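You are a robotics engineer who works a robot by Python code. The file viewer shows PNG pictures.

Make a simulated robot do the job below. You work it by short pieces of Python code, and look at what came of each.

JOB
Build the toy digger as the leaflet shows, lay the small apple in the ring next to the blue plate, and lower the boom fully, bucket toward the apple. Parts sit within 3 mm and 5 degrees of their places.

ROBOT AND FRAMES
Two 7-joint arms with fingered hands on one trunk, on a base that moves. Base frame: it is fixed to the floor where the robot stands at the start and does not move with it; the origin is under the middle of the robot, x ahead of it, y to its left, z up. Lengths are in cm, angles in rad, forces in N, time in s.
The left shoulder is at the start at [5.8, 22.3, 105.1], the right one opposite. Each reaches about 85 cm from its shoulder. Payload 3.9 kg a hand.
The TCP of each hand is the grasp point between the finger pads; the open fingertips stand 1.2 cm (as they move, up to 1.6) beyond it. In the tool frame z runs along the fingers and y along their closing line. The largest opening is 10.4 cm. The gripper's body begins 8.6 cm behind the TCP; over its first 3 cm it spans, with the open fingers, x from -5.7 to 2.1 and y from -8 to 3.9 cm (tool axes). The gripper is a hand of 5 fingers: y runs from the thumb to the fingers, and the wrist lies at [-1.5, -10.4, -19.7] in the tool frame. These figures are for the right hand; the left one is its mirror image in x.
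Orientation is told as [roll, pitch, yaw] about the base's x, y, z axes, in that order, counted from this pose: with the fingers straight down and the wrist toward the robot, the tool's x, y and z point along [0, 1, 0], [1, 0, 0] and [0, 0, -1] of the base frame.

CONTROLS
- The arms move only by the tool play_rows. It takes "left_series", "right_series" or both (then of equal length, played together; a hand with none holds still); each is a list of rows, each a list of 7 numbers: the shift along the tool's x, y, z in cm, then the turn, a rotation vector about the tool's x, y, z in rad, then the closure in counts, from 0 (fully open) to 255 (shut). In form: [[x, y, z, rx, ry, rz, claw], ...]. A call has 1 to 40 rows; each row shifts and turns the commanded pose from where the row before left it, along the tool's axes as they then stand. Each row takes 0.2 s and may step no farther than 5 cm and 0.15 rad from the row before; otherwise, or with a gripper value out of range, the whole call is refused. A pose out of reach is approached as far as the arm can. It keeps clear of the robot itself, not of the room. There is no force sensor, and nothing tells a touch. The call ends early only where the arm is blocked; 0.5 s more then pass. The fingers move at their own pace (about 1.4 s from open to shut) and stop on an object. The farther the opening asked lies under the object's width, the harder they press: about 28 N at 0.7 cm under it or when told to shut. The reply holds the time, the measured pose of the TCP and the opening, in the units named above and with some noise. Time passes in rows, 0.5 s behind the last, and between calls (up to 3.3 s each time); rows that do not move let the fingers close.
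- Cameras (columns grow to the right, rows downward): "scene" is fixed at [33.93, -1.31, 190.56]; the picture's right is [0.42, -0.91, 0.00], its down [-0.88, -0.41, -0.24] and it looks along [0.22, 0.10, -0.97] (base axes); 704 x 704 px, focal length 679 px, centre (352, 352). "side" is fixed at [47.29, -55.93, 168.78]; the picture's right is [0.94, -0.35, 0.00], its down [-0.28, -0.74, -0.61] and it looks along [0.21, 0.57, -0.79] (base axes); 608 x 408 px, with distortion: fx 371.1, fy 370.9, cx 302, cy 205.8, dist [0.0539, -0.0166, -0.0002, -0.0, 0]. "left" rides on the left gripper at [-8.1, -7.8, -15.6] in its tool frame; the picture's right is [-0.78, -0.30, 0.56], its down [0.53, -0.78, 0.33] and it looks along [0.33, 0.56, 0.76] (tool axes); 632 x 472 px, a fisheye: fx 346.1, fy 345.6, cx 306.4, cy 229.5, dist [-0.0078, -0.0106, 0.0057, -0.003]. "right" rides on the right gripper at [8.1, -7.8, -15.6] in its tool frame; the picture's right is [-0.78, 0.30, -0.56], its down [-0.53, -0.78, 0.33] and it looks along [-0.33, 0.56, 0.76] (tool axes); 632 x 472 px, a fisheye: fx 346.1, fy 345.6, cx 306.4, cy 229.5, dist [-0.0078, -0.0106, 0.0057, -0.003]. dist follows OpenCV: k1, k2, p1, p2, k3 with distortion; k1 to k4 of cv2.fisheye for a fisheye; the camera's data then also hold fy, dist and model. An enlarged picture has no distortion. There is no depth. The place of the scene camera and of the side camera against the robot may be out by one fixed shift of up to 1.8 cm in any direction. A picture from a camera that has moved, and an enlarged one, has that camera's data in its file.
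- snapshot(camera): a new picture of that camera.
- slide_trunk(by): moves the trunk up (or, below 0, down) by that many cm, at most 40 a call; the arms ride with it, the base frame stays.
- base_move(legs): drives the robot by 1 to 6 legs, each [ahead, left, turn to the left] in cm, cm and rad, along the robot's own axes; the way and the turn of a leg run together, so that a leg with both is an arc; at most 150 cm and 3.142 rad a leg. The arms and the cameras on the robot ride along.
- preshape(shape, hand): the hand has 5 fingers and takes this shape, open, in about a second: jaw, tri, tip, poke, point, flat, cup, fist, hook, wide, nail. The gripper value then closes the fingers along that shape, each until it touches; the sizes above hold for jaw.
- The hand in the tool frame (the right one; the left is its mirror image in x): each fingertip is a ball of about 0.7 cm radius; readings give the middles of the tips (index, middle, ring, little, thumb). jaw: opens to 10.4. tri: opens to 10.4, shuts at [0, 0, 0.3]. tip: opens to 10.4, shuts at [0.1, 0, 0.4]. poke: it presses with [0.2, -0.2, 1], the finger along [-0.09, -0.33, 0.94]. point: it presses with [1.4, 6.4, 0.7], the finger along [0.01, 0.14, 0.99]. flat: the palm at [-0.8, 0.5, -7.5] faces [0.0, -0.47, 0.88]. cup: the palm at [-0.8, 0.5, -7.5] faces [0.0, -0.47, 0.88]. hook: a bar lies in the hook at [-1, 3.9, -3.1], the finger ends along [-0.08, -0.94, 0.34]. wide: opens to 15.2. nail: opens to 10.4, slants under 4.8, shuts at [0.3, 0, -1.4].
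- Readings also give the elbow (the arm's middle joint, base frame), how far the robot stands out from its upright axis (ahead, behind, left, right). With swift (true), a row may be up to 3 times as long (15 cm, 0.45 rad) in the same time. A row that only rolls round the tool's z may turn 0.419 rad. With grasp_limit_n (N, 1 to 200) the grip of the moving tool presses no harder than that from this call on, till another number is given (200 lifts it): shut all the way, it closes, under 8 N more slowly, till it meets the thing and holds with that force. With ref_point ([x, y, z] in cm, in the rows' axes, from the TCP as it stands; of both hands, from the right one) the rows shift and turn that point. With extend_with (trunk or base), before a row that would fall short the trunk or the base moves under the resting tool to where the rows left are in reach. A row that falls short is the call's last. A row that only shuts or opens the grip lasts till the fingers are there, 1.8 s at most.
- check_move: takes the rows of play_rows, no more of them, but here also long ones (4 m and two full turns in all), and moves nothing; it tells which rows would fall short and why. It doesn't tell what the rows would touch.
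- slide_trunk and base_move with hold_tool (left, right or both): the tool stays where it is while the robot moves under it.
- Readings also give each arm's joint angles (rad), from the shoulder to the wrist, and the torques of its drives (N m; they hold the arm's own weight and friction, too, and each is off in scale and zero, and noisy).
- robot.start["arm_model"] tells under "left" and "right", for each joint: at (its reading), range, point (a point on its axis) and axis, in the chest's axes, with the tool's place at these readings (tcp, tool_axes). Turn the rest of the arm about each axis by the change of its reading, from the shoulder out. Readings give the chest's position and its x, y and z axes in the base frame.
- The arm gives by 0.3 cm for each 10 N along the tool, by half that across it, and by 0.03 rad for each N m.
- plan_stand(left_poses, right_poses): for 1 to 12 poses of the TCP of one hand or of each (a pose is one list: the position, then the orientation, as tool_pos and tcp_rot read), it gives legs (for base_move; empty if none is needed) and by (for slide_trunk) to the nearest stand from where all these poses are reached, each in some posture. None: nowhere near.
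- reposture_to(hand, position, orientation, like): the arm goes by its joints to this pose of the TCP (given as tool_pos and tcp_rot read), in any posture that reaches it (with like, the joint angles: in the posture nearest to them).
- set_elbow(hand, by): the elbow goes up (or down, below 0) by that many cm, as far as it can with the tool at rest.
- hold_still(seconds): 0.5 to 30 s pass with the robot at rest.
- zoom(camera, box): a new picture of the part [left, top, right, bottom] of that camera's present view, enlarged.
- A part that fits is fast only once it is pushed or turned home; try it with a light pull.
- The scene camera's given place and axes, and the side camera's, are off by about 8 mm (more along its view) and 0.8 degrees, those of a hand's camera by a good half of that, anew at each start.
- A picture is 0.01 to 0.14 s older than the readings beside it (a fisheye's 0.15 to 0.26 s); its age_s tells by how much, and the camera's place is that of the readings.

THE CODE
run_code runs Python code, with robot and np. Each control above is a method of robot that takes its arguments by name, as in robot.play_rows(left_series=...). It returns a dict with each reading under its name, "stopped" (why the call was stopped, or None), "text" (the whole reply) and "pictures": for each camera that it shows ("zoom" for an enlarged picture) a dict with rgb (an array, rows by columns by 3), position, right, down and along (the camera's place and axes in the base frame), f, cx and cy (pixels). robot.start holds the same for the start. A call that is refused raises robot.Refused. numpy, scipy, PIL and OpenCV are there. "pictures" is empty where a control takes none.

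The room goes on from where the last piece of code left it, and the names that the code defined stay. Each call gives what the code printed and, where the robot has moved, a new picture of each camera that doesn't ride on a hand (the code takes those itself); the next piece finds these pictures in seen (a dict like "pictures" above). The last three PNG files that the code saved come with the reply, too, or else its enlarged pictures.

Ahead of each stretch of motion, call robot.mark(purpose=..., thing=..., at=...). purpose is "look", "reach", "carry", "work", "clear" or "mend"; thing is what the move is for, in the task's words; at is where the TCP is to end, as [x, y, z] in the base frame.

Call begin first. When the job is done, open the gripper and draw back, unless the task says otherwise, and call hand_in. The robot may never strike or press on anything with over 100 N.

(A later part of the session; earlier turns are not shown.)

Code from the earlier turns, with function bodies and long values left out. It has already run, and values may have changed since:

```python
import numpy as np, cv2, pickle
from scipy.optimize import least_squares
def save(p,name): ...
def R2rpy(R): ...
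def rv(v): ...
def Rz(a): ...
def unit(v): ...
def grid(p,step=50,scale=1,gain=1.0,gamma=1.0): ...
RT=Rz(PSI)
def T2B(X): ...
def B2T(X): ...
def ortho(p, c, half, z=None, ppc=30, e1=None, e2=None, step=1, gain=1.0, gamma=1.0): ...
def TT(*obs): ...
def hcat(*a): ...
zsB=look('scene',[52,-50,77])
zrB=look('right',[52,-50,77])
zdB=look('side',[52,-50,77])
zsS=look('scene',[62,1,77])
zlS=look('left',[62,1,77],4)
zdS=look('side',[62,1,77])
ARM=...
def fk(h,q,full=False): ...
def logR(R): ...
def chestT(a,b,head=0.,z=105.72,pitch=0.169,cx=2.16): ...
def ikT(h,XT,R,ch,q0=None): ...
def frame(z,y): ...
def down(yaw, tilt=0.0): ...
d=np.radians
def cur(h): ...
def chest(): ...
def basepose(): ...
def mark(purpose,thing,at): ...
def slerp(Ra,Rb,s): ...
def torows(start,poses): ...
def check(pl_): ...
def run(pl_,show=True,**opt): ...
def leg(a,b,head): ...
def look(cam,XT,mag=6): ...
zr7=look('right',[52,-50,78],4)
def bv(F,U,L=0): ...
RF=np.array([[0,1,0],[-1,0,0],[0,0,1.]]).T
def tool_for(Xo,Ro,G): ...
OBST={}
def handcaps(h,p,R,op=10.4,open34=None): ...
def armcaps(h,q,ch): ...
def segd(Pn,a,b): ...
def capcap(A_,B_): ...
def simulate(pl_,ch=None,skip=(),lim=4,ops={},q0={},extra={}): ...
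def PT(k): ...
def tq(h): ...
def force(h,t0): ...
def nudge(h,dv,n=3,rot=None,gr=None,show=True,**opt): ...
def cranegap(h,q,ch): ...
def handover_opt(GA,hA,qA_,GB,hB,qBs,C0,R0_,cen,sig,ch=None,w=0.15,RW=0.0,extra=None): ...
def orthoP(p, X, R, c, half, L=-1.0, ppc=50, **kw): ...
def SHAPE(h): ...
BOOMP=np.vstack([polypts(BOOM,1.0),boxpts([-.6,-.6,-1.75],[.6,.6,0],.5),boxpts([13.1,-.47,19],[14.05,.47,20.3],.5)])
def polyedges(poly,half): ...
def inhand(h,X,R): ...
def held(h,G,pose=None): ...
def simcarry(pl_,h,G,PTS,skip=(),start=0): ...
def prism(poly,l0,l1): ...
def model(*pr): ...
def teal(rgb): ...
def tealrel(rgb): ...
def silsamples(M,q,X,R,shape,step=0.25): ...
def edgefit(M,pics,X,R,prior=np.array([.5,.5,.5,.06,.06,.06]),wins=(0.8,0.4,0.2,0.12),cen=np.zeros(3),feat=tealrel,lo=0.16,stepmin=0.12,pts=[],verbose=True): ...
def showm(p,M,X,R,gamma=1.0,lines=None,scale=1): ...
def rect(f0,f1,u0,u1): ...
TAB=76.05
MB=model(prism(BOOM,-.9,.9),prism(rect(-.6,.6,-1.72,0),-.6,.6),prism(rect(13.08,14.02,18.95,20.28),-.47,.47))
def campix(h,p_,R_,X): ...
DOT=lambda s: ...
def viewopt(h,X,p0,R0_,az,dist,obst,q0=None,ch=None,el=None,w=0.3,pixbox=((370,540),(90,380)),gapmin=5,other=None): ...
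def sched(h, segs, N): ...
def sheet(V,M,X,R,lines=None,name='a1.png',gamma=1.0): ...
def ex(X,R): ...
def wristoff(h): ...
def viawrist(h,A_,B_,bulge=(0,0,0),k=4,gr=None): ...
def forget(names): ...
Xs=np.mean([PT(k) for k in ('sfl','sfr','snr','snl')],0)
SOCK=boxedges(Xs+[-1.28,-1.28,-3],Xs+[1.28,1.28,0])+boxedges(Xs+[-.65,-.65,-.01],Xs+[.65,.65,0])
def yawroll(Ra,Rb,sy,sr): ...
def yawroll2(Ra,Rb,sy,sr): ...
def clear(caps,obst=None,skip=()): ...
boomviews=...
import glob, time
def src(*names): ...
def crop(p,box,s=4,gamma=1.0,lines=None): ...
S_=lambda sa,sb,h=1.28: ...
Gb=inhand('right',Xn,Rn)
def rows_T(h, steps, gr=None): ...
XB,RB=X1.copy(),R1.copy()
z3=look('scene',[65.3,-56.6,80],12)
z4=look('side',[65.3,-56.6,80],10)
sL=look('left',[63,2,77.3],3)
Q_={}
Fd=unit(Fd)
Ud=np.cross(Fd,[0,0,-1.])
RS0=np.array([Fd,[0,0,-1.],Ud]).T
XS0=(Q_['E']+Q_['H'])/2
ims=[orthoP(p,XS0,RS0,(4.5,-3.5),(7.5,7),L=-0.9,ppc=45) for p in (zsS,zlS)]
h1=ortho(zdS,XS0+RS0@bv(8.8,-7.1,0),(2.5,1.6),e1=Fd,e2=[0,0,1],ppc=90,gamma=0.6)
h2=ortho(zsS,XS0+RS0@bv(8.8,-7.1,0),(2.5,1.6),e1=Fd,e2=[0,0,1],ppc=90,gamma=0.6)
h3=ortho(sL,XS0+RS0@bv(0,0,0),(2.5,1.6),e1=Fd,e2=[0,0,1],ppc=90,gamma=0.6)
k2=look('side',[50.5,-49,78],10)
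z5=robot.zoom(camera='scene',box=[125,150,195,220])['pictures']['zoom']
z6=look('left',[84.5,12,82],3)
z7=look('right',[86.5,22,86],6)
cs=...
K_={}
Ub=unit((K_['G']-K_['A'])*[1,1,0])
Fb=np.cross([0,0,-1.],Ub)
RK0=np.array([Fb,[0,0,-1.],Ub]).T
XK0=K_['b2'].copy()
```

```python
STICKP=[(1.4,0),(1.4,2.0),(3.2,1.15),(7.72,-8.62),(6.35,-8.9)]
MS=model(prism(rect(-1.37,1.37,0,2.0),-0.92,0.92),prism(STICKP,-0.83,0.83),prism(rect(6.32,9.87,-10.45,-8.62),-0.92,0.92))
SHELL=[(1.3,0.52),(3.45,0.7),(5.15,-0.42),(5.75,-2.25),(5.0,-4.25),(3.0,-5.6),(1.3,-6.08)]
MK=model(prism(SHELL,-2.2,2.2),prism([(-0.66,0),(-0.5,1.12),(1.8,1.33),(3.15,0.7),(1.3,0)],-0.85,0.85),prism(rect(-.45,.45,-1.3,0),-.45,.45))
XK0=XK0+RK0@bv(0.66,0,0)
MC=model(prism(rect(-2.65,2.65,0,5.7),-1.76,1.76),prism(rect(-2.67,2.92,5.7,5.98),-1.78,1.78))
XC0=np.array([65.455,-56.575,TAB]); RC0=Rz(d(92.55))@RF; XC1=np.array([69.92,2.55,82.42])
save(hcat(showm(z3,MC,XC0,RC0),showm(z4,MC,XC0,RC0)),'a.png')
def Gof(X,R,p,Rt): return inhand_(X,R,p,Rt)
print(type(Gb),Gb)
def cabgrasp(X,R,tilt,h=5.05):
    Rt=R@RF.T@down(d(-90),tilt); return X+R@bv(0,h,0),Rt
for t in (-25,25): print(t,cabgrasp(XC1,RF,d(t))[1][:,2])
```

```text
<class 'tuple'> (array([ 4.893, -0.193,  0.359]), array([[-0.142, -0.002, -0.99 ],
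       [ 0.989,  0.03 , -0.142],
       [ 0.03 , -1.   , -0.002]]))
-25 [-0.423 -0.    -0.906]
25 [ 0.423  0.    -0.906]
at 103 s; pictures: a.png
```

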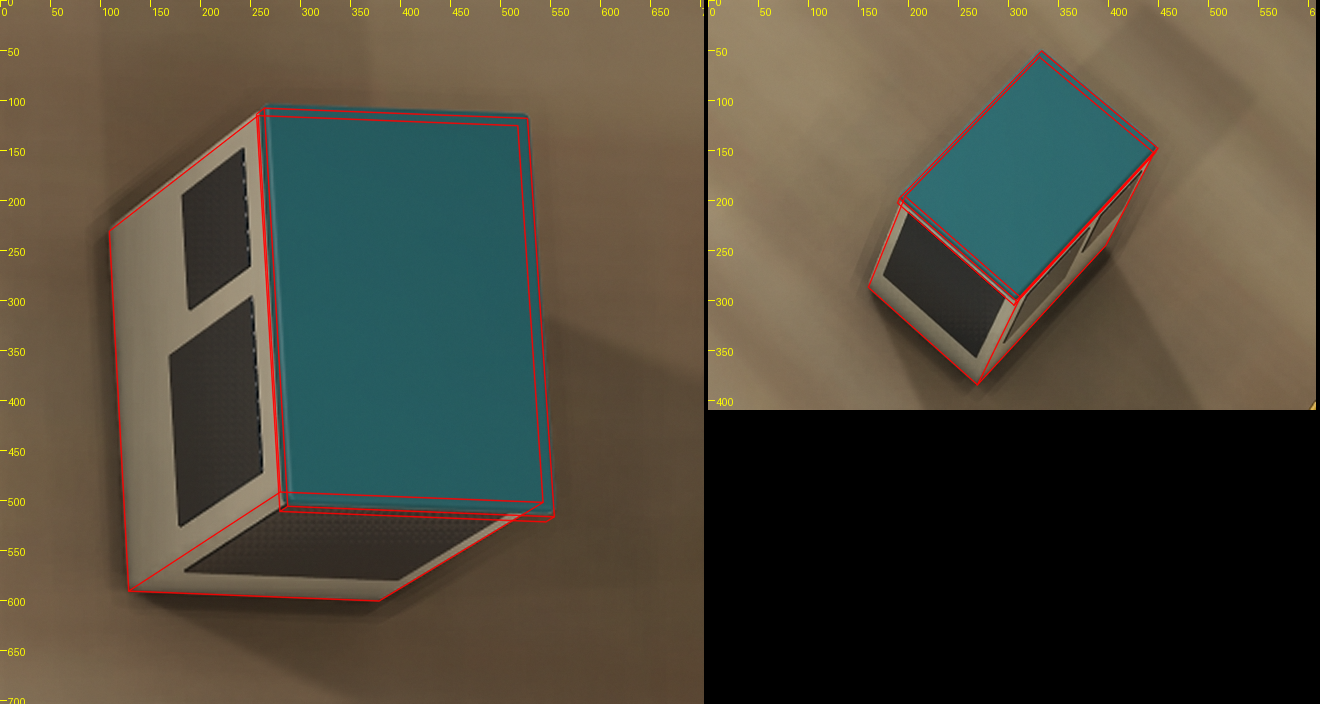

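```python
print(np.array(BOOMP).shape)
OBST['boom']=XB+np.array(BOOMP)@RB.T
print(OBST.keys())
for tl in (30,35,40):
    pP,RP=cabgrasp(XC0,RC0,d(tl),5.15); pL,RL=cabgrasp(XC1,RF,d(tl),5.15)
    print(tl,'pick',{k:(round(v[0],1),v[1]) for k,v in clear(handcaps('right',pP,RP,7)).items() if v[0]<4},'place',{k:(round(v[0],1),v[1]) for k,v in clear(handcaps('right',pL,RL,6.3)).items() if v[0]<4})
pP,RP=cabgrasp(XC0,RC0,d(35),5.15); pL,RL=cabgrasp(XC1,RF,d(35),5.15)
print('now pick',ikT('right',pP,RP,chest()))
out=[]
for a in (8,14,20):
  for b in (-10,0,10,20):
    for hd in (-0.3,0,0.3,0.6):
      for z in (105.7,118):
        ch=chestT(a,b,hd,z); r1=ikT('right',pP,RP,ch); r2=ikT('right',pL,RL,ch)
        out.append((a,b,hd,z,r1[1],r1[2],r2[1],r2[2],r2[0],r2[3]))
for o in sorted(out,key=lambda o:-(o[7]-o[6]))[:14]: print(np.round(o[:8],2),o[8].round(2),o[9].round(0))
print()
for o in sorted(out,key=lambda o:-(min(o[7],o[5])-o[6]-o[4]))[:10]: print(np.round(o[:8],2),o[8].round(2),o[9].round(0))
```

```text
(864, 3)
dict_keys(['crane', 'leaflet', 'digger', 'tower1', 'tower2', 'roller', 'apple', 'smallblack', 'cw', 'boom'])
30 pick {'tower2': (np.float64(-0.7), 'palm'), 'table': (np.float64(3.2), 'middletip')} place {'digger': (np.float64(-0.3), 'middletip'), 'boom': (np.float64(2.3), 'cam')}
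35 pick {'tower2': (np.float64(-1.5), 'palm'), 'table': (np.float64(3.2), 'middletip')} place {'digger': (np.float64(-0.3), 'middletip'), 'boom': (np.float64(3.0), 'indextip')}
40 pick {'tower2': (np.float64(-1.7), 'palm'), 'table': (np.float64(3.2), 'middletip')} place {'digger': (np.float64(-0.3), 'middletip'), 'boom': (np.float64(3.0), 'indextip')}
now pick (array([ 0.472,  1.296, -0.167,  1.085,  2.033, -1.135, -0.287]), np.float64(5.394486660266393e-07), np.float64(0.8288571441565158), array([ 27.024, -59.437,  96.936]))
[  8.    20.    -0.3  118.    30.5    0.     0.     0.27] [ 1.06 -0.13 -0.98  1.17 -0.21 -1.73  2.29] [33. -5. 98.]
[ 14.    20.     0.3  118.    32.61   0.08   0.     0.25] [ 0.37 -0.09 -0.03  2.03 -0.91 -1.76  1.7 ] [33.  6. 86.]
[  8.    10.     0.6  118.    42.76   0.     0.     0.24] [ 0.47 -0.11  0.19  1.92 -1.02 -1.77  1.77] [33.  4. 87.]
[  8.    20.     0.3  118.    39.37   0.14   0.     0.23] [ 0.52  0.03 -0.06  1.82 -0.78 -1.78  1.81] [33.  3. 87.]
[  8.    20.     0.   118.    35.31   0.18   0.     0.23] [ 0.73 -0.04 -0.45  1.53 -0.64 -1.78  1.98] [33. -0. 91.]
[ 20.    20.     0.3  118.    99.17   0.     0.     0.22] [ 0.21 -0.13 -0.09  2.22 -0.98 -1.79  1.69] [34.  6. 85.]
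[ 14.    20.     0.   118.    32.14   0.     0.     0.22] [ 0.54 -0.12 -0.38  1.77 -0.82 -1.79  1.84] [33.  2. 88.]
[ 20.    20.     0.   118.    19.5    0.09   0.     0.2 ] [ 0.36 -0.15 -0.4   1.98 -0.93 -1.81  1.77] [34.  4. 86.]
[  8.    10.     0.3  118.    26.82   0.27   0.     0.2 ] [ 0.61 -0.15 -0.18  1.65 -0.94 -1.81  1.92] [34.  0. 89.]
[ 14.    10.     0.6  118.    27.9    0.     0.     0.19] [ 0.33 -0.17  0.1   2.1  -1.08 -1.82  1.76] [34.  3. 86.]
[ 14.    20.    -0.3  118.    26.88   0.02   0.     0.19] [ 0.79 -0.15 -0.8   1.48 -0.52 -1.82  2.08] [34. -3. 92.]
[ 20.    20.    -0.3  118.    24.04   0.3    0.     0.18] [ 0.55 -0.19 -0.72  1.73 -0.75 -1.83  1.91] [34.  0. 88.]
[  8.     0.     0.6  118.    12.2    0.13   0.     0.16] [ 0.6  -0.19  0.02  1.69 -1.11 -1.85  1.95] [35. -1. 89.]
[ 14.    10.     0.3  118.    18.44   0.06   0.     0.15] [ 0.46 -0.2  -0.24  1.85 -1.03 -1.86  1.87] [35.  0. 87.]

[  8.   -10.     0.6  118.     0.     0.35   0.     0.08] [ 0.78 -0.25 -0.11  1.35 -1.08 -1.92  2.18] [37. -7. 93.]
[ 14.     0.     0.6  118.     0.02   0.09   0.     0.1 ] [ 0.46 -0.24 -0.07  1.86 -1.18 -1.91  1.93] [36. -2. 88.]
[ 14.     0.     0.3  118.     0.     0.53   0.     0.05] [ 0.6  -0.29 -0.4   1.57 -1.04 -1.96  2.08] [37. -6. 90.]
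[ 20.     0.     0.6  118.     0.     0.27   0.     0.04] [ 0.32 -0.29 -0.19  2.   -1.28 -1.96  1.94] [37. -3. 87.]
[  8.   -10.     0.3  118.     0.     0.7    0.     0.03] [ 1.05 -0.29 -0.67  0.91 -0.52 -1.98  2.52] [ 41. -12.  99.]
[ 14.   -10.     0.6  118.     0.     0.21   0.     0.01] [ 0.64 -0.31 -0.19  1.53 -1.17 -2.    2.15] [39. -7. 91.]
[ 14.     0.     0.   118.     0.     0.3    0.     0.01] [ 0.82 -0.35 -0.8   1.25 -0.67 -2.    2.32] [ 39. -10.  94.]
[  8.   -10.     0.6  105.7    0.     0.38   0.16   0.  ] [ 0.97 -0.35 -0.01  1.46 -1.29 -2.01  1.88] [38. -3. 85.]
[  8.     0.     0.3  105.7    0.     0.49   0.32   0.  ] [ 0.93 -0.35 -0.24  1.47 -1.1  -2.01  1.84] [38. -2. 84.]
[ 20.     0.     0.   118.     0.     0.75   0.76   0.  ] [ 0.58 -0.4  -0.76  1.47 -0.95 -2.01  2.18] [39. -8. 91.]
at 103 s; pictures: none, as the robot has not moved
```

```python
for tl in (15,20,25,30):
    pP,RP=cabgrasp(XC0,RC0,d(tl),5.0); pL,RL=cabgrasp(XC1,RF,d(tl),5.0)
    print(tl,'pick',{k:(round(v[0],1),v[1]) for k,v in clear(handcaps('left',pP,RP,7.5)).items() if v[0]<5},'place',{k:(round(v[0],1),v[1]) for k,v in clear(handcaps('left',pL,RL,6.8)).items() if v[0]<5})
pP,RP=cabgrasp(XC0,RC0,d(25),5.0); pL,RL=cabgrasp(XC1,RF,d(25),5.0)
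out=[]
for a in (10,15,20,24):
  for b in (-15,-22,-30,-38):
    for hd in (-0.2,-0.4,-0.6,-0.8):
        ch=chestT(a,b,hd); r1=ikT('left',pP,RP,ch)
        if r1[1]<0.05: out.append((a,b,hd,r1[2],r1[0],r1[3]))
for o in sorted(out,key=lambda o:np.hypot(o[0]-9,o[1]+8)+30*abs(o[2]-.14))[:16]: print(np.round(o[:4],2),o[4].round(2),o[5].round(0))
for st in ((9.2,-8,.144),(15,-8,0),(15,0,0),(18,-15,-0.2),(20,-22,-0.6),(20,-22,-0.3)):
    r=ikT('left',pL,RL,chestT(*st)); print(st,r[0].round(2),round(r[1],2),round(r[2],2),r[3].round(0),{k:(round(v[0],1),v[1]) for k,v in clear(armcaps('left',r[0],chestT(*st))).items() if v[0]<12})
```

```text
15 pick {'tower2': (np.float64(4.7), 'palm'), 'table': (np.float64(3.3), 'indextip')} place {'digger': (np.float64(-0.4), 'indextip'), 'cw': (np.float64(4.4), 'index'), 'boom': (np.float64(-0.6), 'little')}
20 pick {'tower2': (np.float64(4.0), 'palm'), 'table': (np.float64(3.2), 'indextip')} place {'digger': (np.float64(-0.4), 'indextip'), 'cw': (np.float64(4.4), 'index'), 'boom': (np.float64(-0.2), 'little')}
25 pick {'tower2': (np.float64(3.3), 'palm'), 'table': (np.float64(3.2), 'indextip')} place {'digger': (np.float64(-0.4), 'indextip'), 'cw': (np.float64(4.4), 'index'), 'boom': (np.float64(0.2), 'little')}
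30 pick {'tower2': (np.float64(2.5), 'palm'), 'table': (np.float64(3.1), 'indextip')} place {'digger': (np.float64(-0.4), 'indextip'), 'cw': (np.float64(4.3), 'index'), 'boom': (np.float64(0.7), 'little')}
[ 15.   -22.    -0.6    0.08] [ 1.65 -0.32 -1.63  0.55  0.86 -1.82  1.32] [ 51. -34. 102.]
[ 10.   -30.    -0.4    0.08] [ 1.64 -0.32 -1.62  0.64  0.81 -1.75  1.23] [ 47. -35. 102.]
[ 15.   -30.    -0.4    0.11] [ 1.73 -0.29 -1.78  0.88  1.04 -1.81  1.43] [ 53. -34. 104.]
[ 20.   -22.    -0.6    0.09] [ 1.72 -0.31 -1.79  0.75  1.1  -1.87  1.51] [ 56. -34. 104.]
[ 10.  -38.   -0.2   0.1] [ 1.68 -0.3  -1.7   0.88  0.89 -1.74  1.27] [ 48. -35. 103.]
[ 15.   -38.    -0.2    0.11] [ 1.77 -0.29 -1.82  1.1   1.08 -1.77  1.47] [ 53. -34. 106.]
[ 20.   -30.    -0.4    0.09] [ 1.8  -0.31 -1.87  1.04  1.21 -1.83  1.61] [ 58. -35. 106.]
[ 20.   -15.    -0.8    0.08] [ 1.64 -0.32 -1.59  0.42  0.85 -1.86  1.37] [ 53. -34. 102.]
[ 20.   -38.    -0.2    0.09] [ 1.85 -0.31 -1.88  1.26  1.21 -1.8   1.64] [ 58. -35. 108.]
[ 10.  -22.   -0.8   0.2] [ 1.72  0.06 -1.77  0.83  1.04 -1.81  1.43] [ 53. -34. 104.]
[ 24.   -22.    -0.6    0.06] [ 1.77 -0.34 -1.87  0.86  1.24 -1.89  1.63] [ 59. -35. 105.]
[ 24.   -30.    -0.4    0.06] [ 1.84 -0.34 -1.9   1.14  1.31 -1.85  1.73] [ 61. -35. 108.]
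[ 15.   -22.    -0.8    0.19] [ 1.81  0.04 -1.94  1.    1.26 -1.81  1.61] [ 57. -35. 107.]
[ 24.   -38.    -0.2    0.06] [ 1.89 -0.34 -1.9   1.36  1.3  -1.81  1.76] [ 61. -36. 109.]
[ 10.   -30.    -0.6    0.23] [ 1.78  0.02 -1.86  1.04  1.13 -1.77  1.49] [ 54. -34. 106.]
[ 24.   -15.    -0.8    0.09] [ 1.68 -0.31 -1.74  0.57  1.06 -1.91  1.51] [ 57. -34. 103.]
(9.2, -8, 0.144) [ 1.43  0.4  -1.03  1.38  1.46 -1.19 -1.03] 0.0 0.8 [40. 30. 97.] {'crane': (np.float64(3.8), 'fore'), 'boom': (np.float64(4.4), 'wrist')}
(15, -8, 0) [ 1.32  0.73 -0.98  1.81  1.42 -1.17 -0.78] 0.0 0.7 [45. 35. 96.] {'crane': (np.float64(-0.3), 'fore'), 'boom': (np.float64(4.4), 'wrist')}
(15, 0, 0) [ 1.39  0.54 -1.08  1.77  1.29 -1.16 -0.61] 0.0 0.74 [48. 38. 96.] {'crane': (np.float64(-3.0), 'fore'), 'boom': (np.float64(4.4), 'wrist')}
(18, -15, -0.2) [ 1.02  1.31 -0.73  2.08  1.63 -1.03 -0.86] 0.0 0.44 [ 43.  35. 100.] {'crane': (np.float64(-0.1), 'fore'), 'boom': (np.float64(4.4), 'wrist')}
(20, -22, -0.6) [ 1.73  2.29 -1.54  2.2   2.05 -0.96 -1.36] 0.0 0.27 [ 35.  26. 105.] {'crane': (np.float64(7.3), 'fore'), 'boom': (np.float64(4.4), 'wrist')}
(20, -22, -0.3) [ 1.11  1.8  -1.02  2.12  2.06 -0.77 -1.26] 0.0 0.39 [ 38.  30. 109.] {'crane': (np.float64(5.0), 'fore'), 'boom': (np.float64(4.4), 'wrist')}
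at 103 s; pictures: none, as the robot has not moved
```

```python
TL=d(33)
pP,RP=cabgrasp(XC0,RC0,TL,5.1); pL,RL=cabgrasp(XC1,RF,TL,5.1)
out=[]
for a in (8,14,20):
  for b in (-30,-38,-46,-54,-62):
    for hd in (0.1,-0.2,-0.4,-0.6):
      for z in (105.7,115,125):
        ch=chestT(a,b,hd,z); r1=ikT('left',pP,RP,ch)
        if r1[1]<0.05 and r1[2]>0.2: out.append((a,b,hd,z,r1[2],r1[0],r1[3]))
for o in sorted(out,key=lambda o:np.hypot(o[0]-12,o[1]+8)+30*abs(o[2]-.14))[:25]: print(np.round(o[:5],2),o[5].round(2),o[6].round(0))
r=robot.plan_stand(left_poses=[[*map(float,T2B(pP)),*map(float,R2rpy(RT@RP))]]) if 'R2rpy' in globals() else None
print(r and r['text'])
```

```text
[  8.   -30.    -0.6  115.     0.24] [ 1.44 -0.17 -1.53  0.55  0.58 -1.74  1.19] [ 47. -38. 105.]
[  8.  -38.   -0.4 105.7   0.2] [ 1.74 -0.11 -1.84  0.96  1.02 -1.81  1.29] [ 50. -37. 105.]
[  8.   -38.    -0.4  115.     0.24] [ 1.45 -0.15 -1.64  0.8   0.64 -1.77  1.23] [ 48. -38. 105.]
[ 14.   -46.    -0.2  105.7    0.23] [ 1.88 -0.14 -1.97  1.33  1.2  -1.78  1.5 ] [ 54. -38. 109.]
[ 14.   -46.    -0.2  125.     0.23] [ 1.12 -0.18 -1.51  0.95  0.23 -1.77  1.23] [ 48. -38. 106.]
[  8.   -46.    -0.2  105.7    0.24] [ 1.76 -0.13 -1.84  1.09  0.99 -1.77  1.26] [ 49. -38. 105.]
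[  8.   -46.    -0.2  115.     0.25] [ 1.44 -0.15 -1.66  0.96  0.61 -1.75  1.2 ] [ 47. -38. 105.]
[ 20.   -46.    -0.2  105.7    0.21] [ 1.96 -0.19 -2.01  1.51  1.34 -1.79  1.69] [ 59. -39. 111.]
[ 14.   -38.    -0.6  105.7    0.22] [ 1.97  0.12 -2.12  1.43  1.39 -1.78  1.69] [ 59. -39. 111.]
[ 14.   -38.    -0.6  115.     0.22] [ 1.7   0.12 -2.04  1.32  1.16 -1.79  1.71] [ 60. -40. 112.]
[  8.   -38.    -0.6  105.7    0.23] [ 1.88  0.17 -2.04  1.26  1.24 -1.78  1.5 ] [ 54. -38. 109.]
[  8.   -38.    -0.6  115.     0.21] [ 1.58  0.17 -1.85  1.14  0.93 -1.79  1.48] [ 54. -38. 109.]
[  8.   -38.    -0.6  125.     0.28] [ 1.23  0.08 -1.51  0.86  0.46 -1.72  1.34] [ 50. -38. 108.]
[ 20.   -38.    -0.6  105.7    0.22] [ 2.02  0.04 -2.14  1.56  1.52 -1.79  1.86] [ 63. -41. 113.]
[ 20.   -38.    -0.6  115.     0.22] [ 1.76  0.03 -2.12  1.45  1.3  -1.79  1.9 ] [ 64. -42. 114.]
[ 14.   -46.    -0.4  105.7    0.26] [ 1.98  0.08 -2.09  1.55  1.32 -1.75  1.67] [ 58. -39. 112.]
[ 14.   -46.    -0.4  115.     0.23] [ 1.7   0.08 -2.03  1.44  1.07 -1.77  1.68] [ 59. -40. 112.]
[  8.   -46.    -0.4  105.7    0.26] [ 1.89  0.13 -2.01  1.36  1.17 -1.75  1.47] [ 53. -38. 109.]
[  8.   -46.    -0.4  115.     0.23] [ 1.57  0.13 -1.84  1.25  0.85 -1.78  1.43] [ 53. -38. 108.]
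[  8.   -46.    -0.4  125.     0.29] [ 1.2   0.07 -1.52  1.    0.37 -1.72  1.28] [ 48. -39. 108.]
[ 20.   -46.    -0.4  105.7    0.25] [ 2.05  0.   -2.12  1.7   1.45 -1.75  1.85] [ 63. -41. 114.]
[ 20.   -46.    -0.4  115.     0.23] [ 1.77  0.   -2.12  1.59  1.22 -1.78  1.89] [ 64. -42. 114.]
[ 14.   -62.     0.1  105.7    0.31] [ 1.88 -0.02 -1.94  1.59  1.03 -1.7   1.39] [ 50. -39. 109.]
[ 14.   -62.     0.1  115.     0.23] [ 1.5   0.01 -1.8   1.48  0.63 -1.78  1.29] [ 49. -38. 106.]
[ 14.   -62.     0.1  125.     0.31] [ 1.07 -0.02 -1.53  1.26  0.12 -1.7   1.07] [ 44. -39. 104.]
legs: [[7.5, -45.0, 0.0]]
by: 0.0
at 103 s; pictures: scene, side
```

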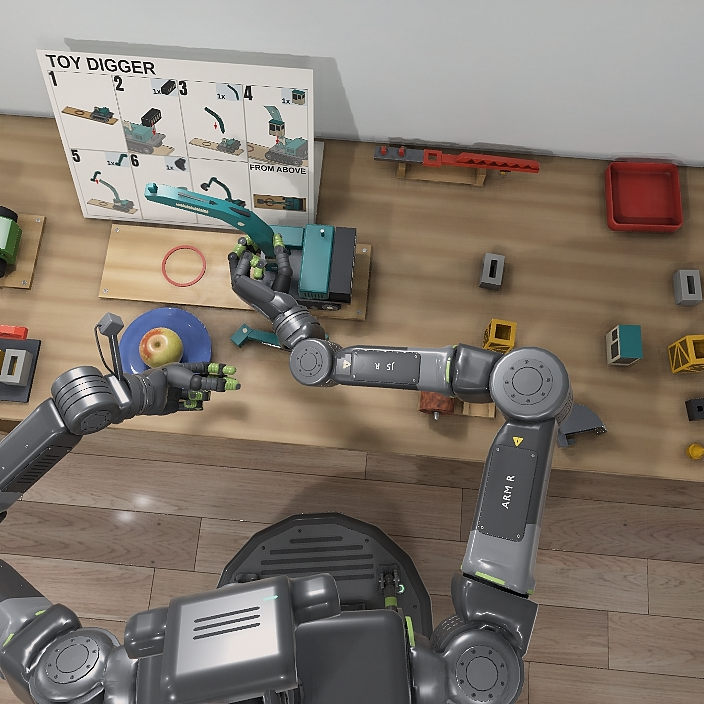

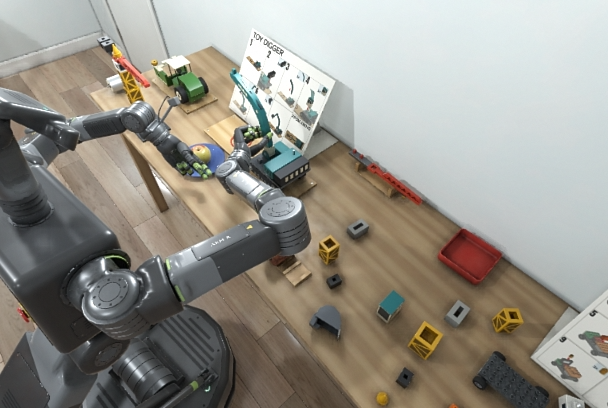

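```python
code='''
def mkG(pos,z,y,tilt=0.):
    Rt=frame(bv(*z),bv(*y))@rv([0,tilt,0]); return (-Rt.T@bv(*pos),Rt.T)
def fkT(h,q,ch):
    p,R=fk(h,q); return ch[0]+ch[1]@p,ch[1]@R
def sd2(a,b,c,e):
    u=b-a;v=e-c;w=a-c;A=u@u;B=u@v;C=v@v;D=u@w;E=v@w;den=A*C-B*B
    s=np.clip((B*E-C*D)/den,0,1) if den>1e-9 else 0.
    t=np.clip((B*s+E)/C,0,1) if C>1e-9 else 0.
    s=np.clip((B*t-D)/A,0,1) if A>1e-9 else 0.
    return np.linalg.norm(w+s*u-t*v)
def bigcaps(h,q,ch):
    p,R=fkT(h,q,ch); return armcaps(h,q,ch)+[c for c in handcaps(h,p,R,4) if c[0] in('flange','cam','palm')]
def limcost(h,q,m0=0.6):
    lo,hi=ARM[h]['rng'].T; m=np.minimum(q-lo,hi-q); return np.maximum(0,m0-m)
def hopt(GA,hA,qA0,GB,hB,qB0,ch,C0,sig,cen=np.zeros(3),seeds=6,wA=0.25,wB=0.25,obs=('crane','boom','digger','apple','leaflet'),extra=None,rng=np.random.default_rng(0),zmin=TAB+4):
    OB=np.vstack([OBST[k][::max(1,len(OBST[k])//150)] for k in obs]); tor=(ch[0]+ch[1]@[0,0,-25],ch[0]+ch[1]@[0,0,12],17)
    def res(x):
        qa,qb=x[:7],x[7:]; pa,Ra=fkT(hA,qa,ch); pb,Rb=fkT(hB,qb,ch)
        Xa,Oa=pa+Ra@GA[0],Ra@GA[1]; Xb,Ob=pb+Rb@GB[0],Rb@GB[1]
        A,B=bigcaps(hA,qa,ch),bigcaps(hB,qb,ch)
        cl=[max(0,4-(sd2(a,b,c,e)-r-s)) for n,a,b,r in A[1:4] for m,c,e,s in B[1:]]+[max(0,4-(sd2(a,b,c,e)-r-s)) for n,a,b,r in A[4:] for m,c,e,s in B[1:4]]
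        ob=[max(0,5-(segd(OB,a,b).min()-r))+max(0,zmin-(min(a[2],b[2])-r)) for n,a,b,r in A+B]
        tb=[max(0,4-(sd2(a,b,tor[0],tor[1])-r-tor[2])) for n,a,b,r in A[1:]+B[1:]]
        r=[(Xa-Xb)*3,logR(Oa@Ob.T)*60,wA*(qa-qA0),wB*(qb-qB0),3*limcost(hA,qa),3*limcost(hB,qb),[3*max(0,qa[5]+0.35),3*max(0,qb[5]+0.35)],(Xa+Oa@cen-C0)/sig,0.5*np.array(cl),0.5*np.array(ob),0.5*np.array(tb)]
        if extra: r.append(extra(Xa,Oa,(pa,Ra),(pb,Rb)))
        return np.concatenate(r)
    out=[]
    for s in range(seeds):
        x0=np.r_[qA0,qB0]+(rng.normal(0,0.6,14) if s else 0)
        o=least_squares(res,x0,max_nfev=60); qa,qb=o.x[:7],o.x[7:]; pa,Ra=fkT(hA,qa,ch); X,O=pa+Ra@GA[0],Ra@GA[1]
        if not any(abs(o.cost-u[0])<0.03 for u in out): out.append((o.cost,X,O,qa,qb))
    out.sort(key=lambda u:u[0])
    for c,X,O,qa,qb in out[:3]: print('cost %.2f'%c,'C',(X+O@cen).round(0),'F',O[:,0].round(2),'U',O[:,2].round(2),'\\n    qA',qa.round(2),'qB',qb.round(2),'dA %.1f dB %.1f'%(np.abs(qa-qA0).max(),np.abs(qb-qB0).max()))
    return out
def near(caps,lim=5,**k): return {k:(float(round(v[0],1)),v[1]) for k,v in clear(caps,**k).items() if v[0]<lim}
def pose_rep(h,p,R,ch,q0=None,op=4,name=''):
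    q,e,m,el=ikT(h,p,R,ch,q0); print(name,h,'q',q.round(2),'err %.2f margin %.2f'%(e,m),'elbow',el.round(0),near(handcaps(h,p,R,op)+armcaps(h,q,ch))); return q
'''
open('lib17.py','w').write(code); exec(code)
nrm=unit(np.array([0.895,0.446]))
XSt=XB+RB@bv(13.55,18.95,0)
print('stick place',XSt)
for zt in (105.7,125):
  ch=chestT(18,-10,0.1,zt)
  for hA,hB in (('right','left'),('left','right')):
    GA=mkG((6.1,-6.4,-0.35),(0,0,1),(-nrm[0],-nrm[1],0)); GB=mkG((0.7,1.25,0),(0,-1,0),(0,0,-1))
    print('==',zt,hA,'picks')
    qA=pose_rep(hA,*tool_for(XS0,RS0,GA),ch,name='pick'); qB=pose_rep(hB,*tool_for(XSt,RF,GB),ch,name='insert')
    print('hand-hand',capcap(handcaps(hA,*tool_for(XSt,RF,GA),3),handcaps(hB,*tool_for(XSt,RF,GB),4)))
    t_=time.time(); o=hopt(GA,hA,qA,GB,hB,qB,ch,np.array([56,0,100.]),np.array([15,20,20.]),cen=bv(4,-3,0),seeds=4); print(time.time()-t_)
```

```text
stick place [ 74.27   17.132 105.282]
== 105.7 right picks
pick right q [ 1.7  -0.07 -1.79  1.66  0.96 -1.68  2.1 ] err 0.00 margin 0.32 elbow [ 58. -24. 104.] {'digger': (0.6, 'index'), 'table': (-0.3, 'indextip')}
insert left q [ 2.06  0.78 -1.36  1.56  1.39 -1.51  0.68] err 0.00 margin 0.50 elbow [ 43.  37. 113.] {'crane': (5.0, 'elbow'), 'boom': (1.0, 'middletip')}
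hand-hand (np.float64(2.6), 'little', 'middletip')
cost 0.33 C [ 64.   0. 100.] F [ 0.92 -0.15  0.37] U [-0.39 -0.53  0.75] 
    qA [ 1.05  0.31 -0.72  1.39  2.29 -1.3   2.45] qB [ 2.35  0.41 -1.63  1.94  1.81 -1.42 -0.3 ] dA 1.3 dB 1.0
cost 0.48 C [67. -3. 99.] F [ 0.84 -0.11  0.54] U [-0.51 -0.5   0.7 ] 
    qA [ 1.18  0.38 -0.78  1.24  2.3  -1.45  2.27] qB [ 2.22  0.33 -1.55  1.98  1.49 -1.42 -0.11] dA 1.3 dB 0.8
cost 2.72 C [ 58.  -7. 138.] F [-0.95  0.27  0.15] U [-0.17 -0.06 -0.98] 
    qA [ 2.28  0.6  -0.84  1.97  1.08 -1.28  2.23] qB [ 1.06 -0.11 -0.44  1.92  2.24 -0.35  2.5 ] dA 0.9 dB 1.8
36.188122510910034
== 105.7 left picks
pick left q [ 1.23  0.75 -1.29  2.19  0.67 -1.38  1.05] err 0.00 margin 0.32 elbow [42. 36. 93.] {'digger': (0.4, 'middle'), 'table': (-0.3, 'indextip')}
insert right q [ 2.18 -0.4  -1.44  0.21  1.24 -1.52  0.95] err 23.67 margin 0.00 elbow [ 51. -14. 118.] {'boom': (1.0, 'indextip')}
hand-hand (np.float64(6.0), 'index', 'indextip')
cost 0.23 C [57. -3. 99.] F [-0.72  0.62  0.31] U [ 0.37 -0.03  0.93] 
    qA [ 0.83  0.72 -0.57  1.92  2.15 -1.3   1.34] qB [ 2.01  0.52 -1.41  1.74  1.91 -1.3   0.58] dA 1.5 dB 1.5
cost 0.31 C [ 58.   2. 103.] F [-0.76  0.14  0.64] U [ 0.47 -0.56  0.68] 
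    qA [ 1.97  1.01 -1.43  1.94  2.26 -1.41  1.74] qB [ 1.27  0.37 -0.62  1.72  1.74 -1.23  0.27] dA 1.6 dB 1.5
45.34966778755188
== 125 right picks
pick right q [ 0.85 -0.09 -1.38  1.31  0.01 -1.6   1.65] err 0.00 margin 0.31 elbow [ 46. -25.  99.] {'digger': (0.6, 'index'), 'table': (-0.3, 'indextip')}
insert left q [ 1.49  0.86 -1.17  1.78  1.   -1.33  0.78] err 0.00 margin 0.67 elbow [ 41.  39. 120.] {'boom': (1.0, 'middletip')}
hand-hand (np.float64(2.6), 'little', 'middletip')
cost 0.30 C [57. -1. 98.] F [ 0.96 -0.26 -0.09] U [-0.04 -0.44  0.9 ] 
    qA [ 0.5   0.35 -0.72  1.42  2.26 -1.19  2.41] qB [ 1.74  0.43 -1.59  1.94  1.73 -1.42 -0.43] dA 2.3 dB 1.2
cost 0.39 C [60. -2. 95.] F [ 0.85 -0.51  0.07] U [-0.26 -0.31  0.91] 
    qA [ 0.32  0.26 -0.46  1.51  1.93 -1.08  2.42] qB [ 1.72  0.5  -1.65  1.98  1.62 -1.27 -0.75] dA 1.9 dB 1.5
cost 0.54 C [67.  0. 94.] F [0.04 0.2  0.98] U [-0.89 -0.45  0.13] 
    qA [ 1.    0.25 -0.8   1.27  1.41 -1.34  1.64] qB [ 0.9   0.47 -1.82  1.95 -0.97 -1.42  0.42] dA 1.4 dB 2.0
38.28669786453247
== 125 left picks
pick left q [ 0.68  0.62 -1.15  1.83  0.23 -1.04  0.87] err 0.00 margin 0.68 elbow [ 34.  32. 101.] {'digger': (0.4, 'middle'), 'table': (-0.3, 'indextip')}
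insert right q [ 1.77 -0.4  -1.53  0.67  0.95 -1.41  1.29] err 7.98 margin 0.00 elbow [ 54. -14. 125.] {'boom': (1.0, 'indextip')}
hand-hand (np.float64(6.0), 'index', 'indextip')
cost 0.28 C [ 57.   3. 102.] F [-0.8   0.34  0.5 ] U [ 0.27 -0.54  0.8 ] 
    qA [ 1.09  1.02 -1.07  1.92  1.86 -1.23  1.23] qB [ 1.33  0.68 -1.37  1.94  1.5  -0.52  0.31] dA 1.6 dB 1.3
cost 0.33 C [58.  2. 94.] F [-0.99  0.12 -0.1 ] U [-0.13 -0.19  0.97] 
    qA [ 0.28  0.93 -0.71  1.92  1.87 -0.42  0.51] qB [ 1.83  0.47 -1.98  1.98  1.04 -0.4   0.46] dA 1.6 dB 1.3
cost 0.65 C [ 61.  15. 100.] F [-0.71  0.69  0.14] U [-0.4  -0.56  0.73] 
    qA [ 1.09  0.99 -0.92  1.54  1.82 -1.42  0.27] qB [ 1.57  0.22 -1.91  2.02 -0.24 -1.11  1.91] dA 1.6 dB 1.3
34.67882585525513
at 103 s; pictures: none, as the robot has not moved
```

```python
def tostand(p,R,st_from,st_to):
    # the same pose relative to the robot, when it stands at st_to instead of st_from
    Rr=Rz(st_to[2]-st_from[2]); return np.array([st_to[0],st_to[1],0])+Rr@(np.array(p)-[st_from[0],st_from[1],0]),Rr@R
STC=(13,-57,-0.03); bp=basepose()
pP,RP=cabgrasp(XC0,RC0,TL,5.1)
pre=(pP+np.array([-5,-1,11.]),Rz(d(-8))@RP@rv([0,d(-10),0]))
pl0,Rl0=tostand(*pre,STC,bp); print(pl0)
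p_,R_=cur('right'); pl,Rl=cur('left')
park=(np.array([48,-30,97.]),down(d(45),d(20)))
N=22
rw=[(3,[(p_+[0,0.05,0.0],R_,125)]),(N-3,[(p_+[-5,0,1.0],R_,125,2.0),(p_+[-12,-8,5],slerp(R_,park[1],0.3),125),(*park,150)])]
lw=[(6,None),(N-6,[(pl+[-2,1,5],slerp(pl_:=Rl,Rl0,0.3),100),(pl0,Rl0,70)])]
pl_={'right':sched('right',rw,N),'left':sched('left',lw,N)}
print(type(pl_['right']),len(pl_['right']))
Q=simulate(pl_); check(pl_)
```

```text
[56.069 -0.422 92.15 ]
<class 'tuple'> 2
sim right 22 rows err 0.00 margin 0.16 [ 1.54  1.59 -1.02  2.16  2.1  -1.21  0.06] elbow [ 24. -61. 106.]
sim left 22 rows err 0.00 margin 0.40 [ 2.22  0.1  -1.87  1.82  1.33 -1.6   1.48] elbow [ 40.  21. 120.]
  near: {('left', 'crane'): (4.8, 'wrist', 0), ('right', 'digger'): (2.8, 'indextip', 0), ('right', 'boom'): (-0.6, 'thumbtip', 0)} arm-arm (np.float64(6.1), 'thumbtip', 'flange', 5)
every row is in reach
left fingertips at the last pose, as now bent (base frame): [[56.3, 20.0, 91.3], [55.6, 21.5, 92.0], [52.1, 18.9, 98.2], [51.5, 19.6, 99.2], [49.2, 17.6, 91.8]]
right fingertips at the last pose, as now bent (base frame): [[55.3, -9.4, 97.2], [56.8, -10.0, 96.6], [59.5, -13.5, 102.6], [60.7, -14.2, 102.7], [55.2, -13.3, 96.9]]
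at 103 s; pictures: scene, side
```

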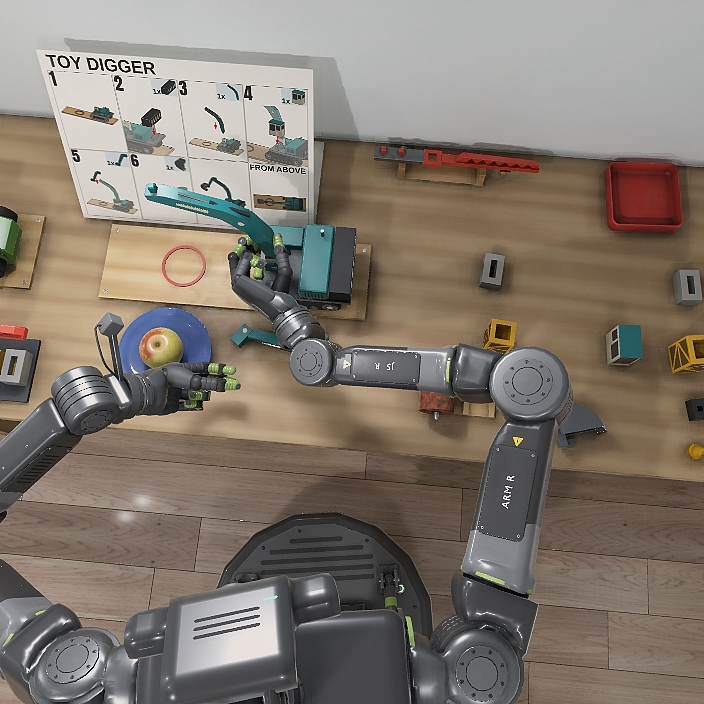

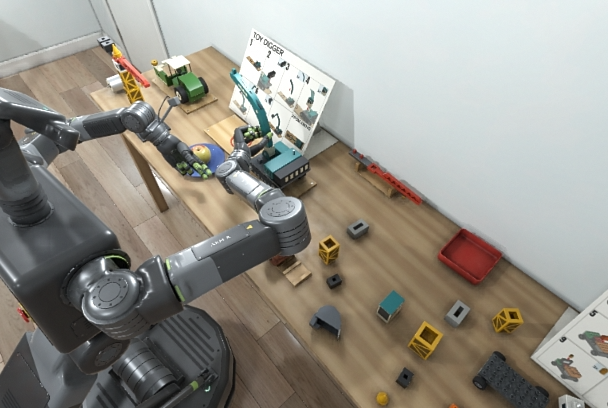

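```python
p_,R_=cur('right')
pl_={'right':sched('right',[(3,[(p_+[0,0.03,-0.1],R_,125)]),(5,[(p_+[-7,-0.3,2.0],R_,125)])],8)}
simulate(pl_)
mark('clear','boom',p_+[-7,-0.3,2.0]); run(pl_)
V=boomviews(XB,RB); XB,RB=edgefit(MB,V[3:],XB,RB,wins=(0.6,0.3,0.15),prior=np.array([.05,.05,.3,.06,.06,.06])); print(XB-Xs,np.degrees(logR(RB@RF.T))); sheet(V,MB,XB,RB,lines=SOCK)
```

```text
sim right 8 rows err 0.00 margin 0.52 [ 1.3   0.45 -1.38  1.99 -0.17 -0.97 -0.34] elbow [ 47. -37.  93.]
  near: {('right', 'digger'): (2.7, 'indextip', 0), ('right', 'boom'): (-0.6, 'thumbtip', 0)} arm-arm (np.float64(5.0), 'thumbtip', 'palm', 7)
t 107.0 base [ 9.227 -8.048  0.144] chest [ 11.027  -7.46  105.69 ]
  left [52.227  7.071 86.92 ] y [ 0.354  0.287 -0.89 ] z [ 0.105 -0.958 -0.267] open 5.96 q [ 1.01  0.95 -0.82  2.12  1.48 -1.18  2.26]
  right [66.929  3.308 93.36 ] y [-0.028  0.989 -0.143] z [ 1.     0.029 -0.001] open 5.29 q [ 1.84  0.4  -1.97  2.   -0.17 -1.07  0.25]
  miss right [ 0.068 -0.025  0.18 ] [-0.004 -0.     0.   ]
fit shift [ 0.013  0.031 -0.005] turn deg [ 0.11  -0.049  0.033] [('scene', 181, 0.025), ('side', 214, 0.043)]
   sd [0.021 0.021 0.032] [0.237 0.121 0.103]
[0.054 0.145 0.126] [-2.093 -0.911 -1.23 ]
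at 107 s; pictures: scene, side, a1.png
```

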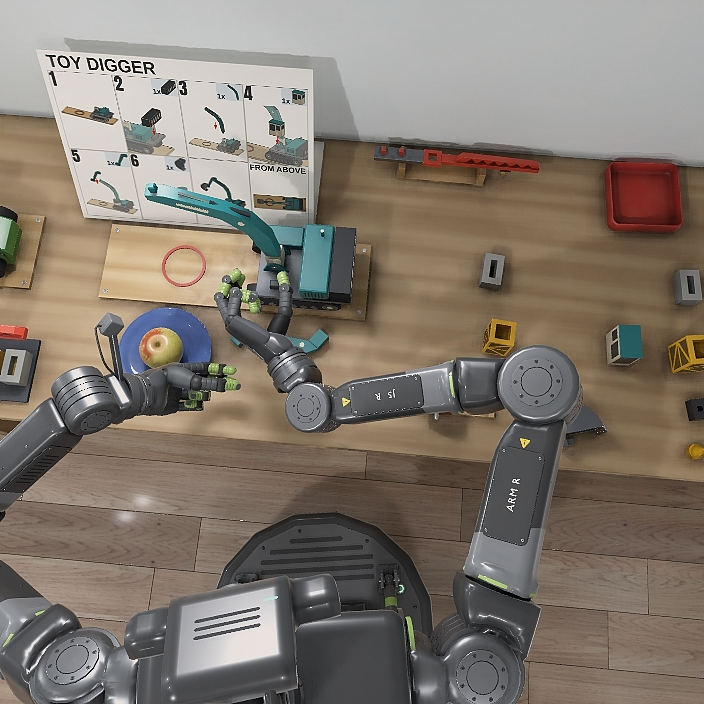

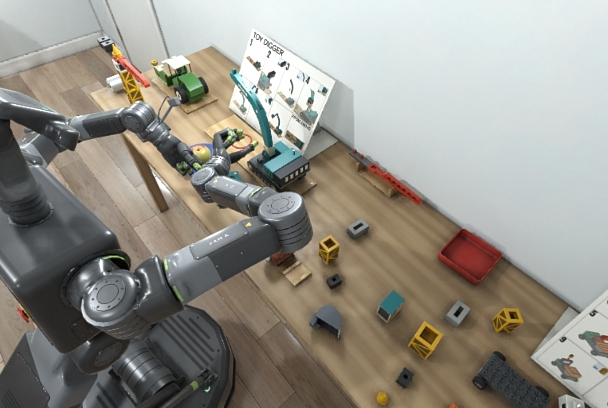

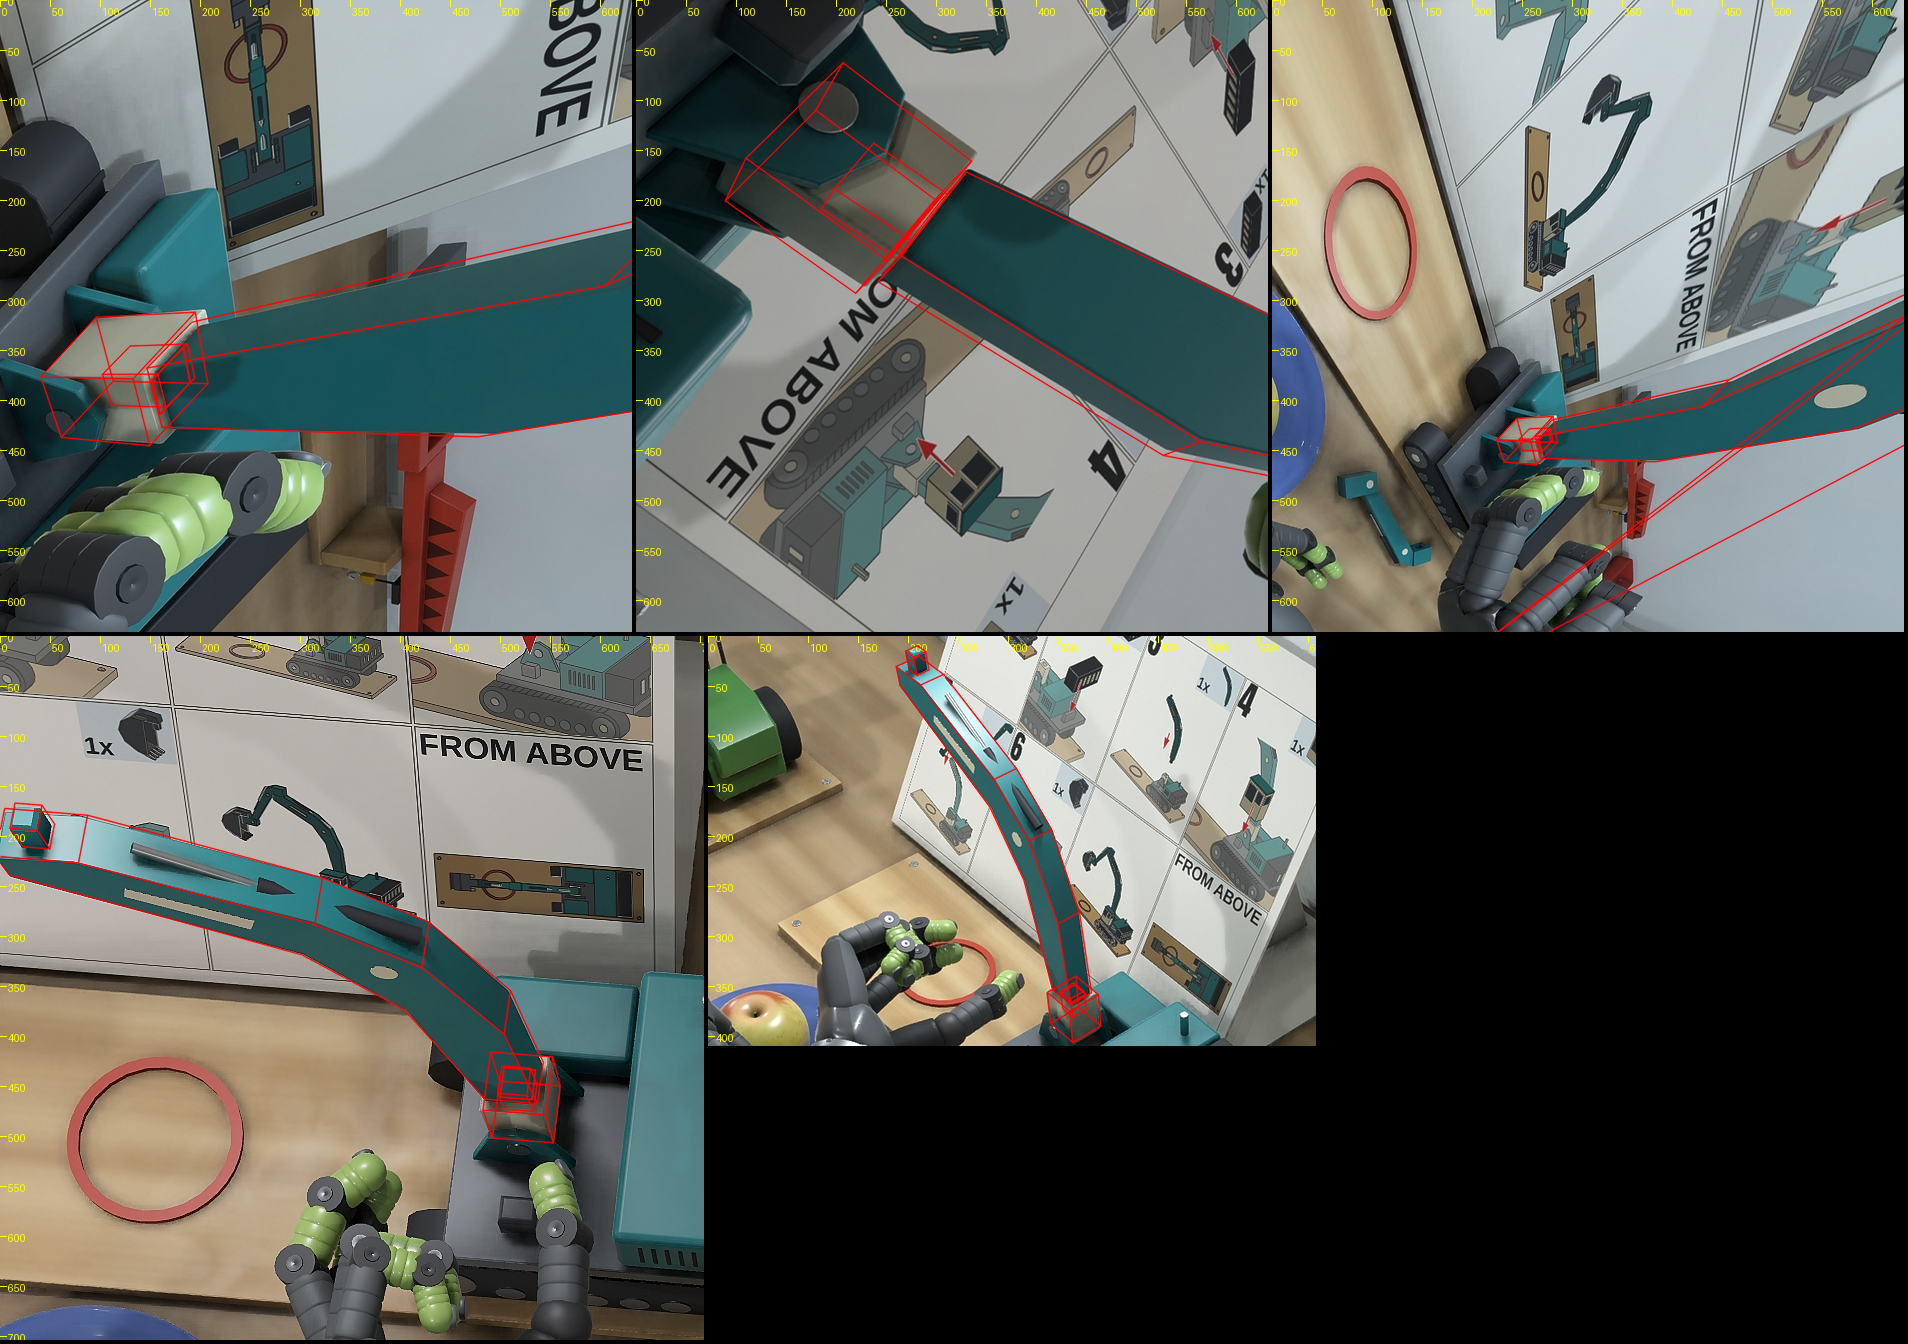

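```python
OBST['boom']=XB+np.array(BOOMP)@RB.T
sL=look('left',[63,2,77.3],3); sR=look('right',[63,2,77.3],2); sS=look('scene',[63,2,77.3],8); sD=look('side',[63,2,77.3],8)
p_,R_=cur('right'); pl,Rl=cur('left')
park=(np.array([53,-32,97.]),down(d(45),d(20)))
N=16
rw=[(N,[(p_+[-4,-9,4],slerp(R_,park[1],0.25),125),(*park,150)])]
lw=[(2,None),(N-2,[(pl+[-2,1,4],slerp(Rl,Rl0,0.3),100),(pl0,Rl0,70)])]
pl_={'right':sched('right',rw,N),'left':sched('left',lw,N)}
Q=simulate(pl_); check(pl_)
for h in pl_: R_s=np.array(torows(*pl_[h])); print(h,np.linalg.norm(R_s[:,:3],axis=1).max(),np.linalg.norm(R_s[:,3:6],axis=1).max())
# sweep of the drive
worst={}
for s in np.linspace(0,1,12):
    st=np.array(bp)*(1-s)+np.array(STC)*s; ch=chestT(*st)
    for h in Q:
        p,R=fkT(h,Q[h],ch)
        for k,v in clear(handcaps(h,p,R,7.5)+armcaps(h,Q[h],ch)).items():
            if v[0]<worst.get((h,k),(99,))[0]: worst[(h,k)]=(round(float(v[0]),1),v[1])
print({k:v for k,v in worst.items() if v[0]<9}); print(leg(*STC))
```

```text
sim right 16 rows err 0.00 margin 0.20 [ 1.48  1.48 -0.96  1.96  2.07 -1.28 -0.02] elbow [ 27. -60. 105.]
sim left 16 rows err 0.00 margin 0.41 [ 2.22  0.1  -1.86  1.82  1.33 -1.6   1.48] elbow [ 40.  21. 120.]
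  near: {('left', 'crane'): (4.8, 'wrist', 0)} arm-arm (np.float64(5.5), 'thumbtip', 'palm', 0)
every row is in reach
left fingertips at the last pose, as now bent (base frame): [[56.3, 20.1, 91.3], [55.6, 21.6, 92.0], [52.1, 19.0, 98.2], [51.5, 19.7, 99.2], [49.2, 17.7, 91.7]]
right fingertips at the last pose, as now bent (base frame): [[61.4, -8.1, 96.9], [62.9, -8.6, 96.3], [64.5, -13.9, 101.3], [65.6, -14.5, 101.5], [59.4, -14.6, 96.8]]
right 2.9944072711928644 0.14708532595398618
left 1.2520698620097876 0.16390504496900107
{('left', 'digger'): (7.9, 'indextip'), ('left', 'tower1'): (6.1, 'indextip'), ('left', 'tower2'): (7.1, 'indextip'), ('left', 'roller'): (8.2, 'indextip'), ('left', 'cw'): (7.8, 'indextip')}
[0.9913954653282531, -49.14907178988234, -0.17350000000000002]
at 107 s; pictures: scene, side, 784_zoom.png, 786_zoom.png, 788_zoom.png
```

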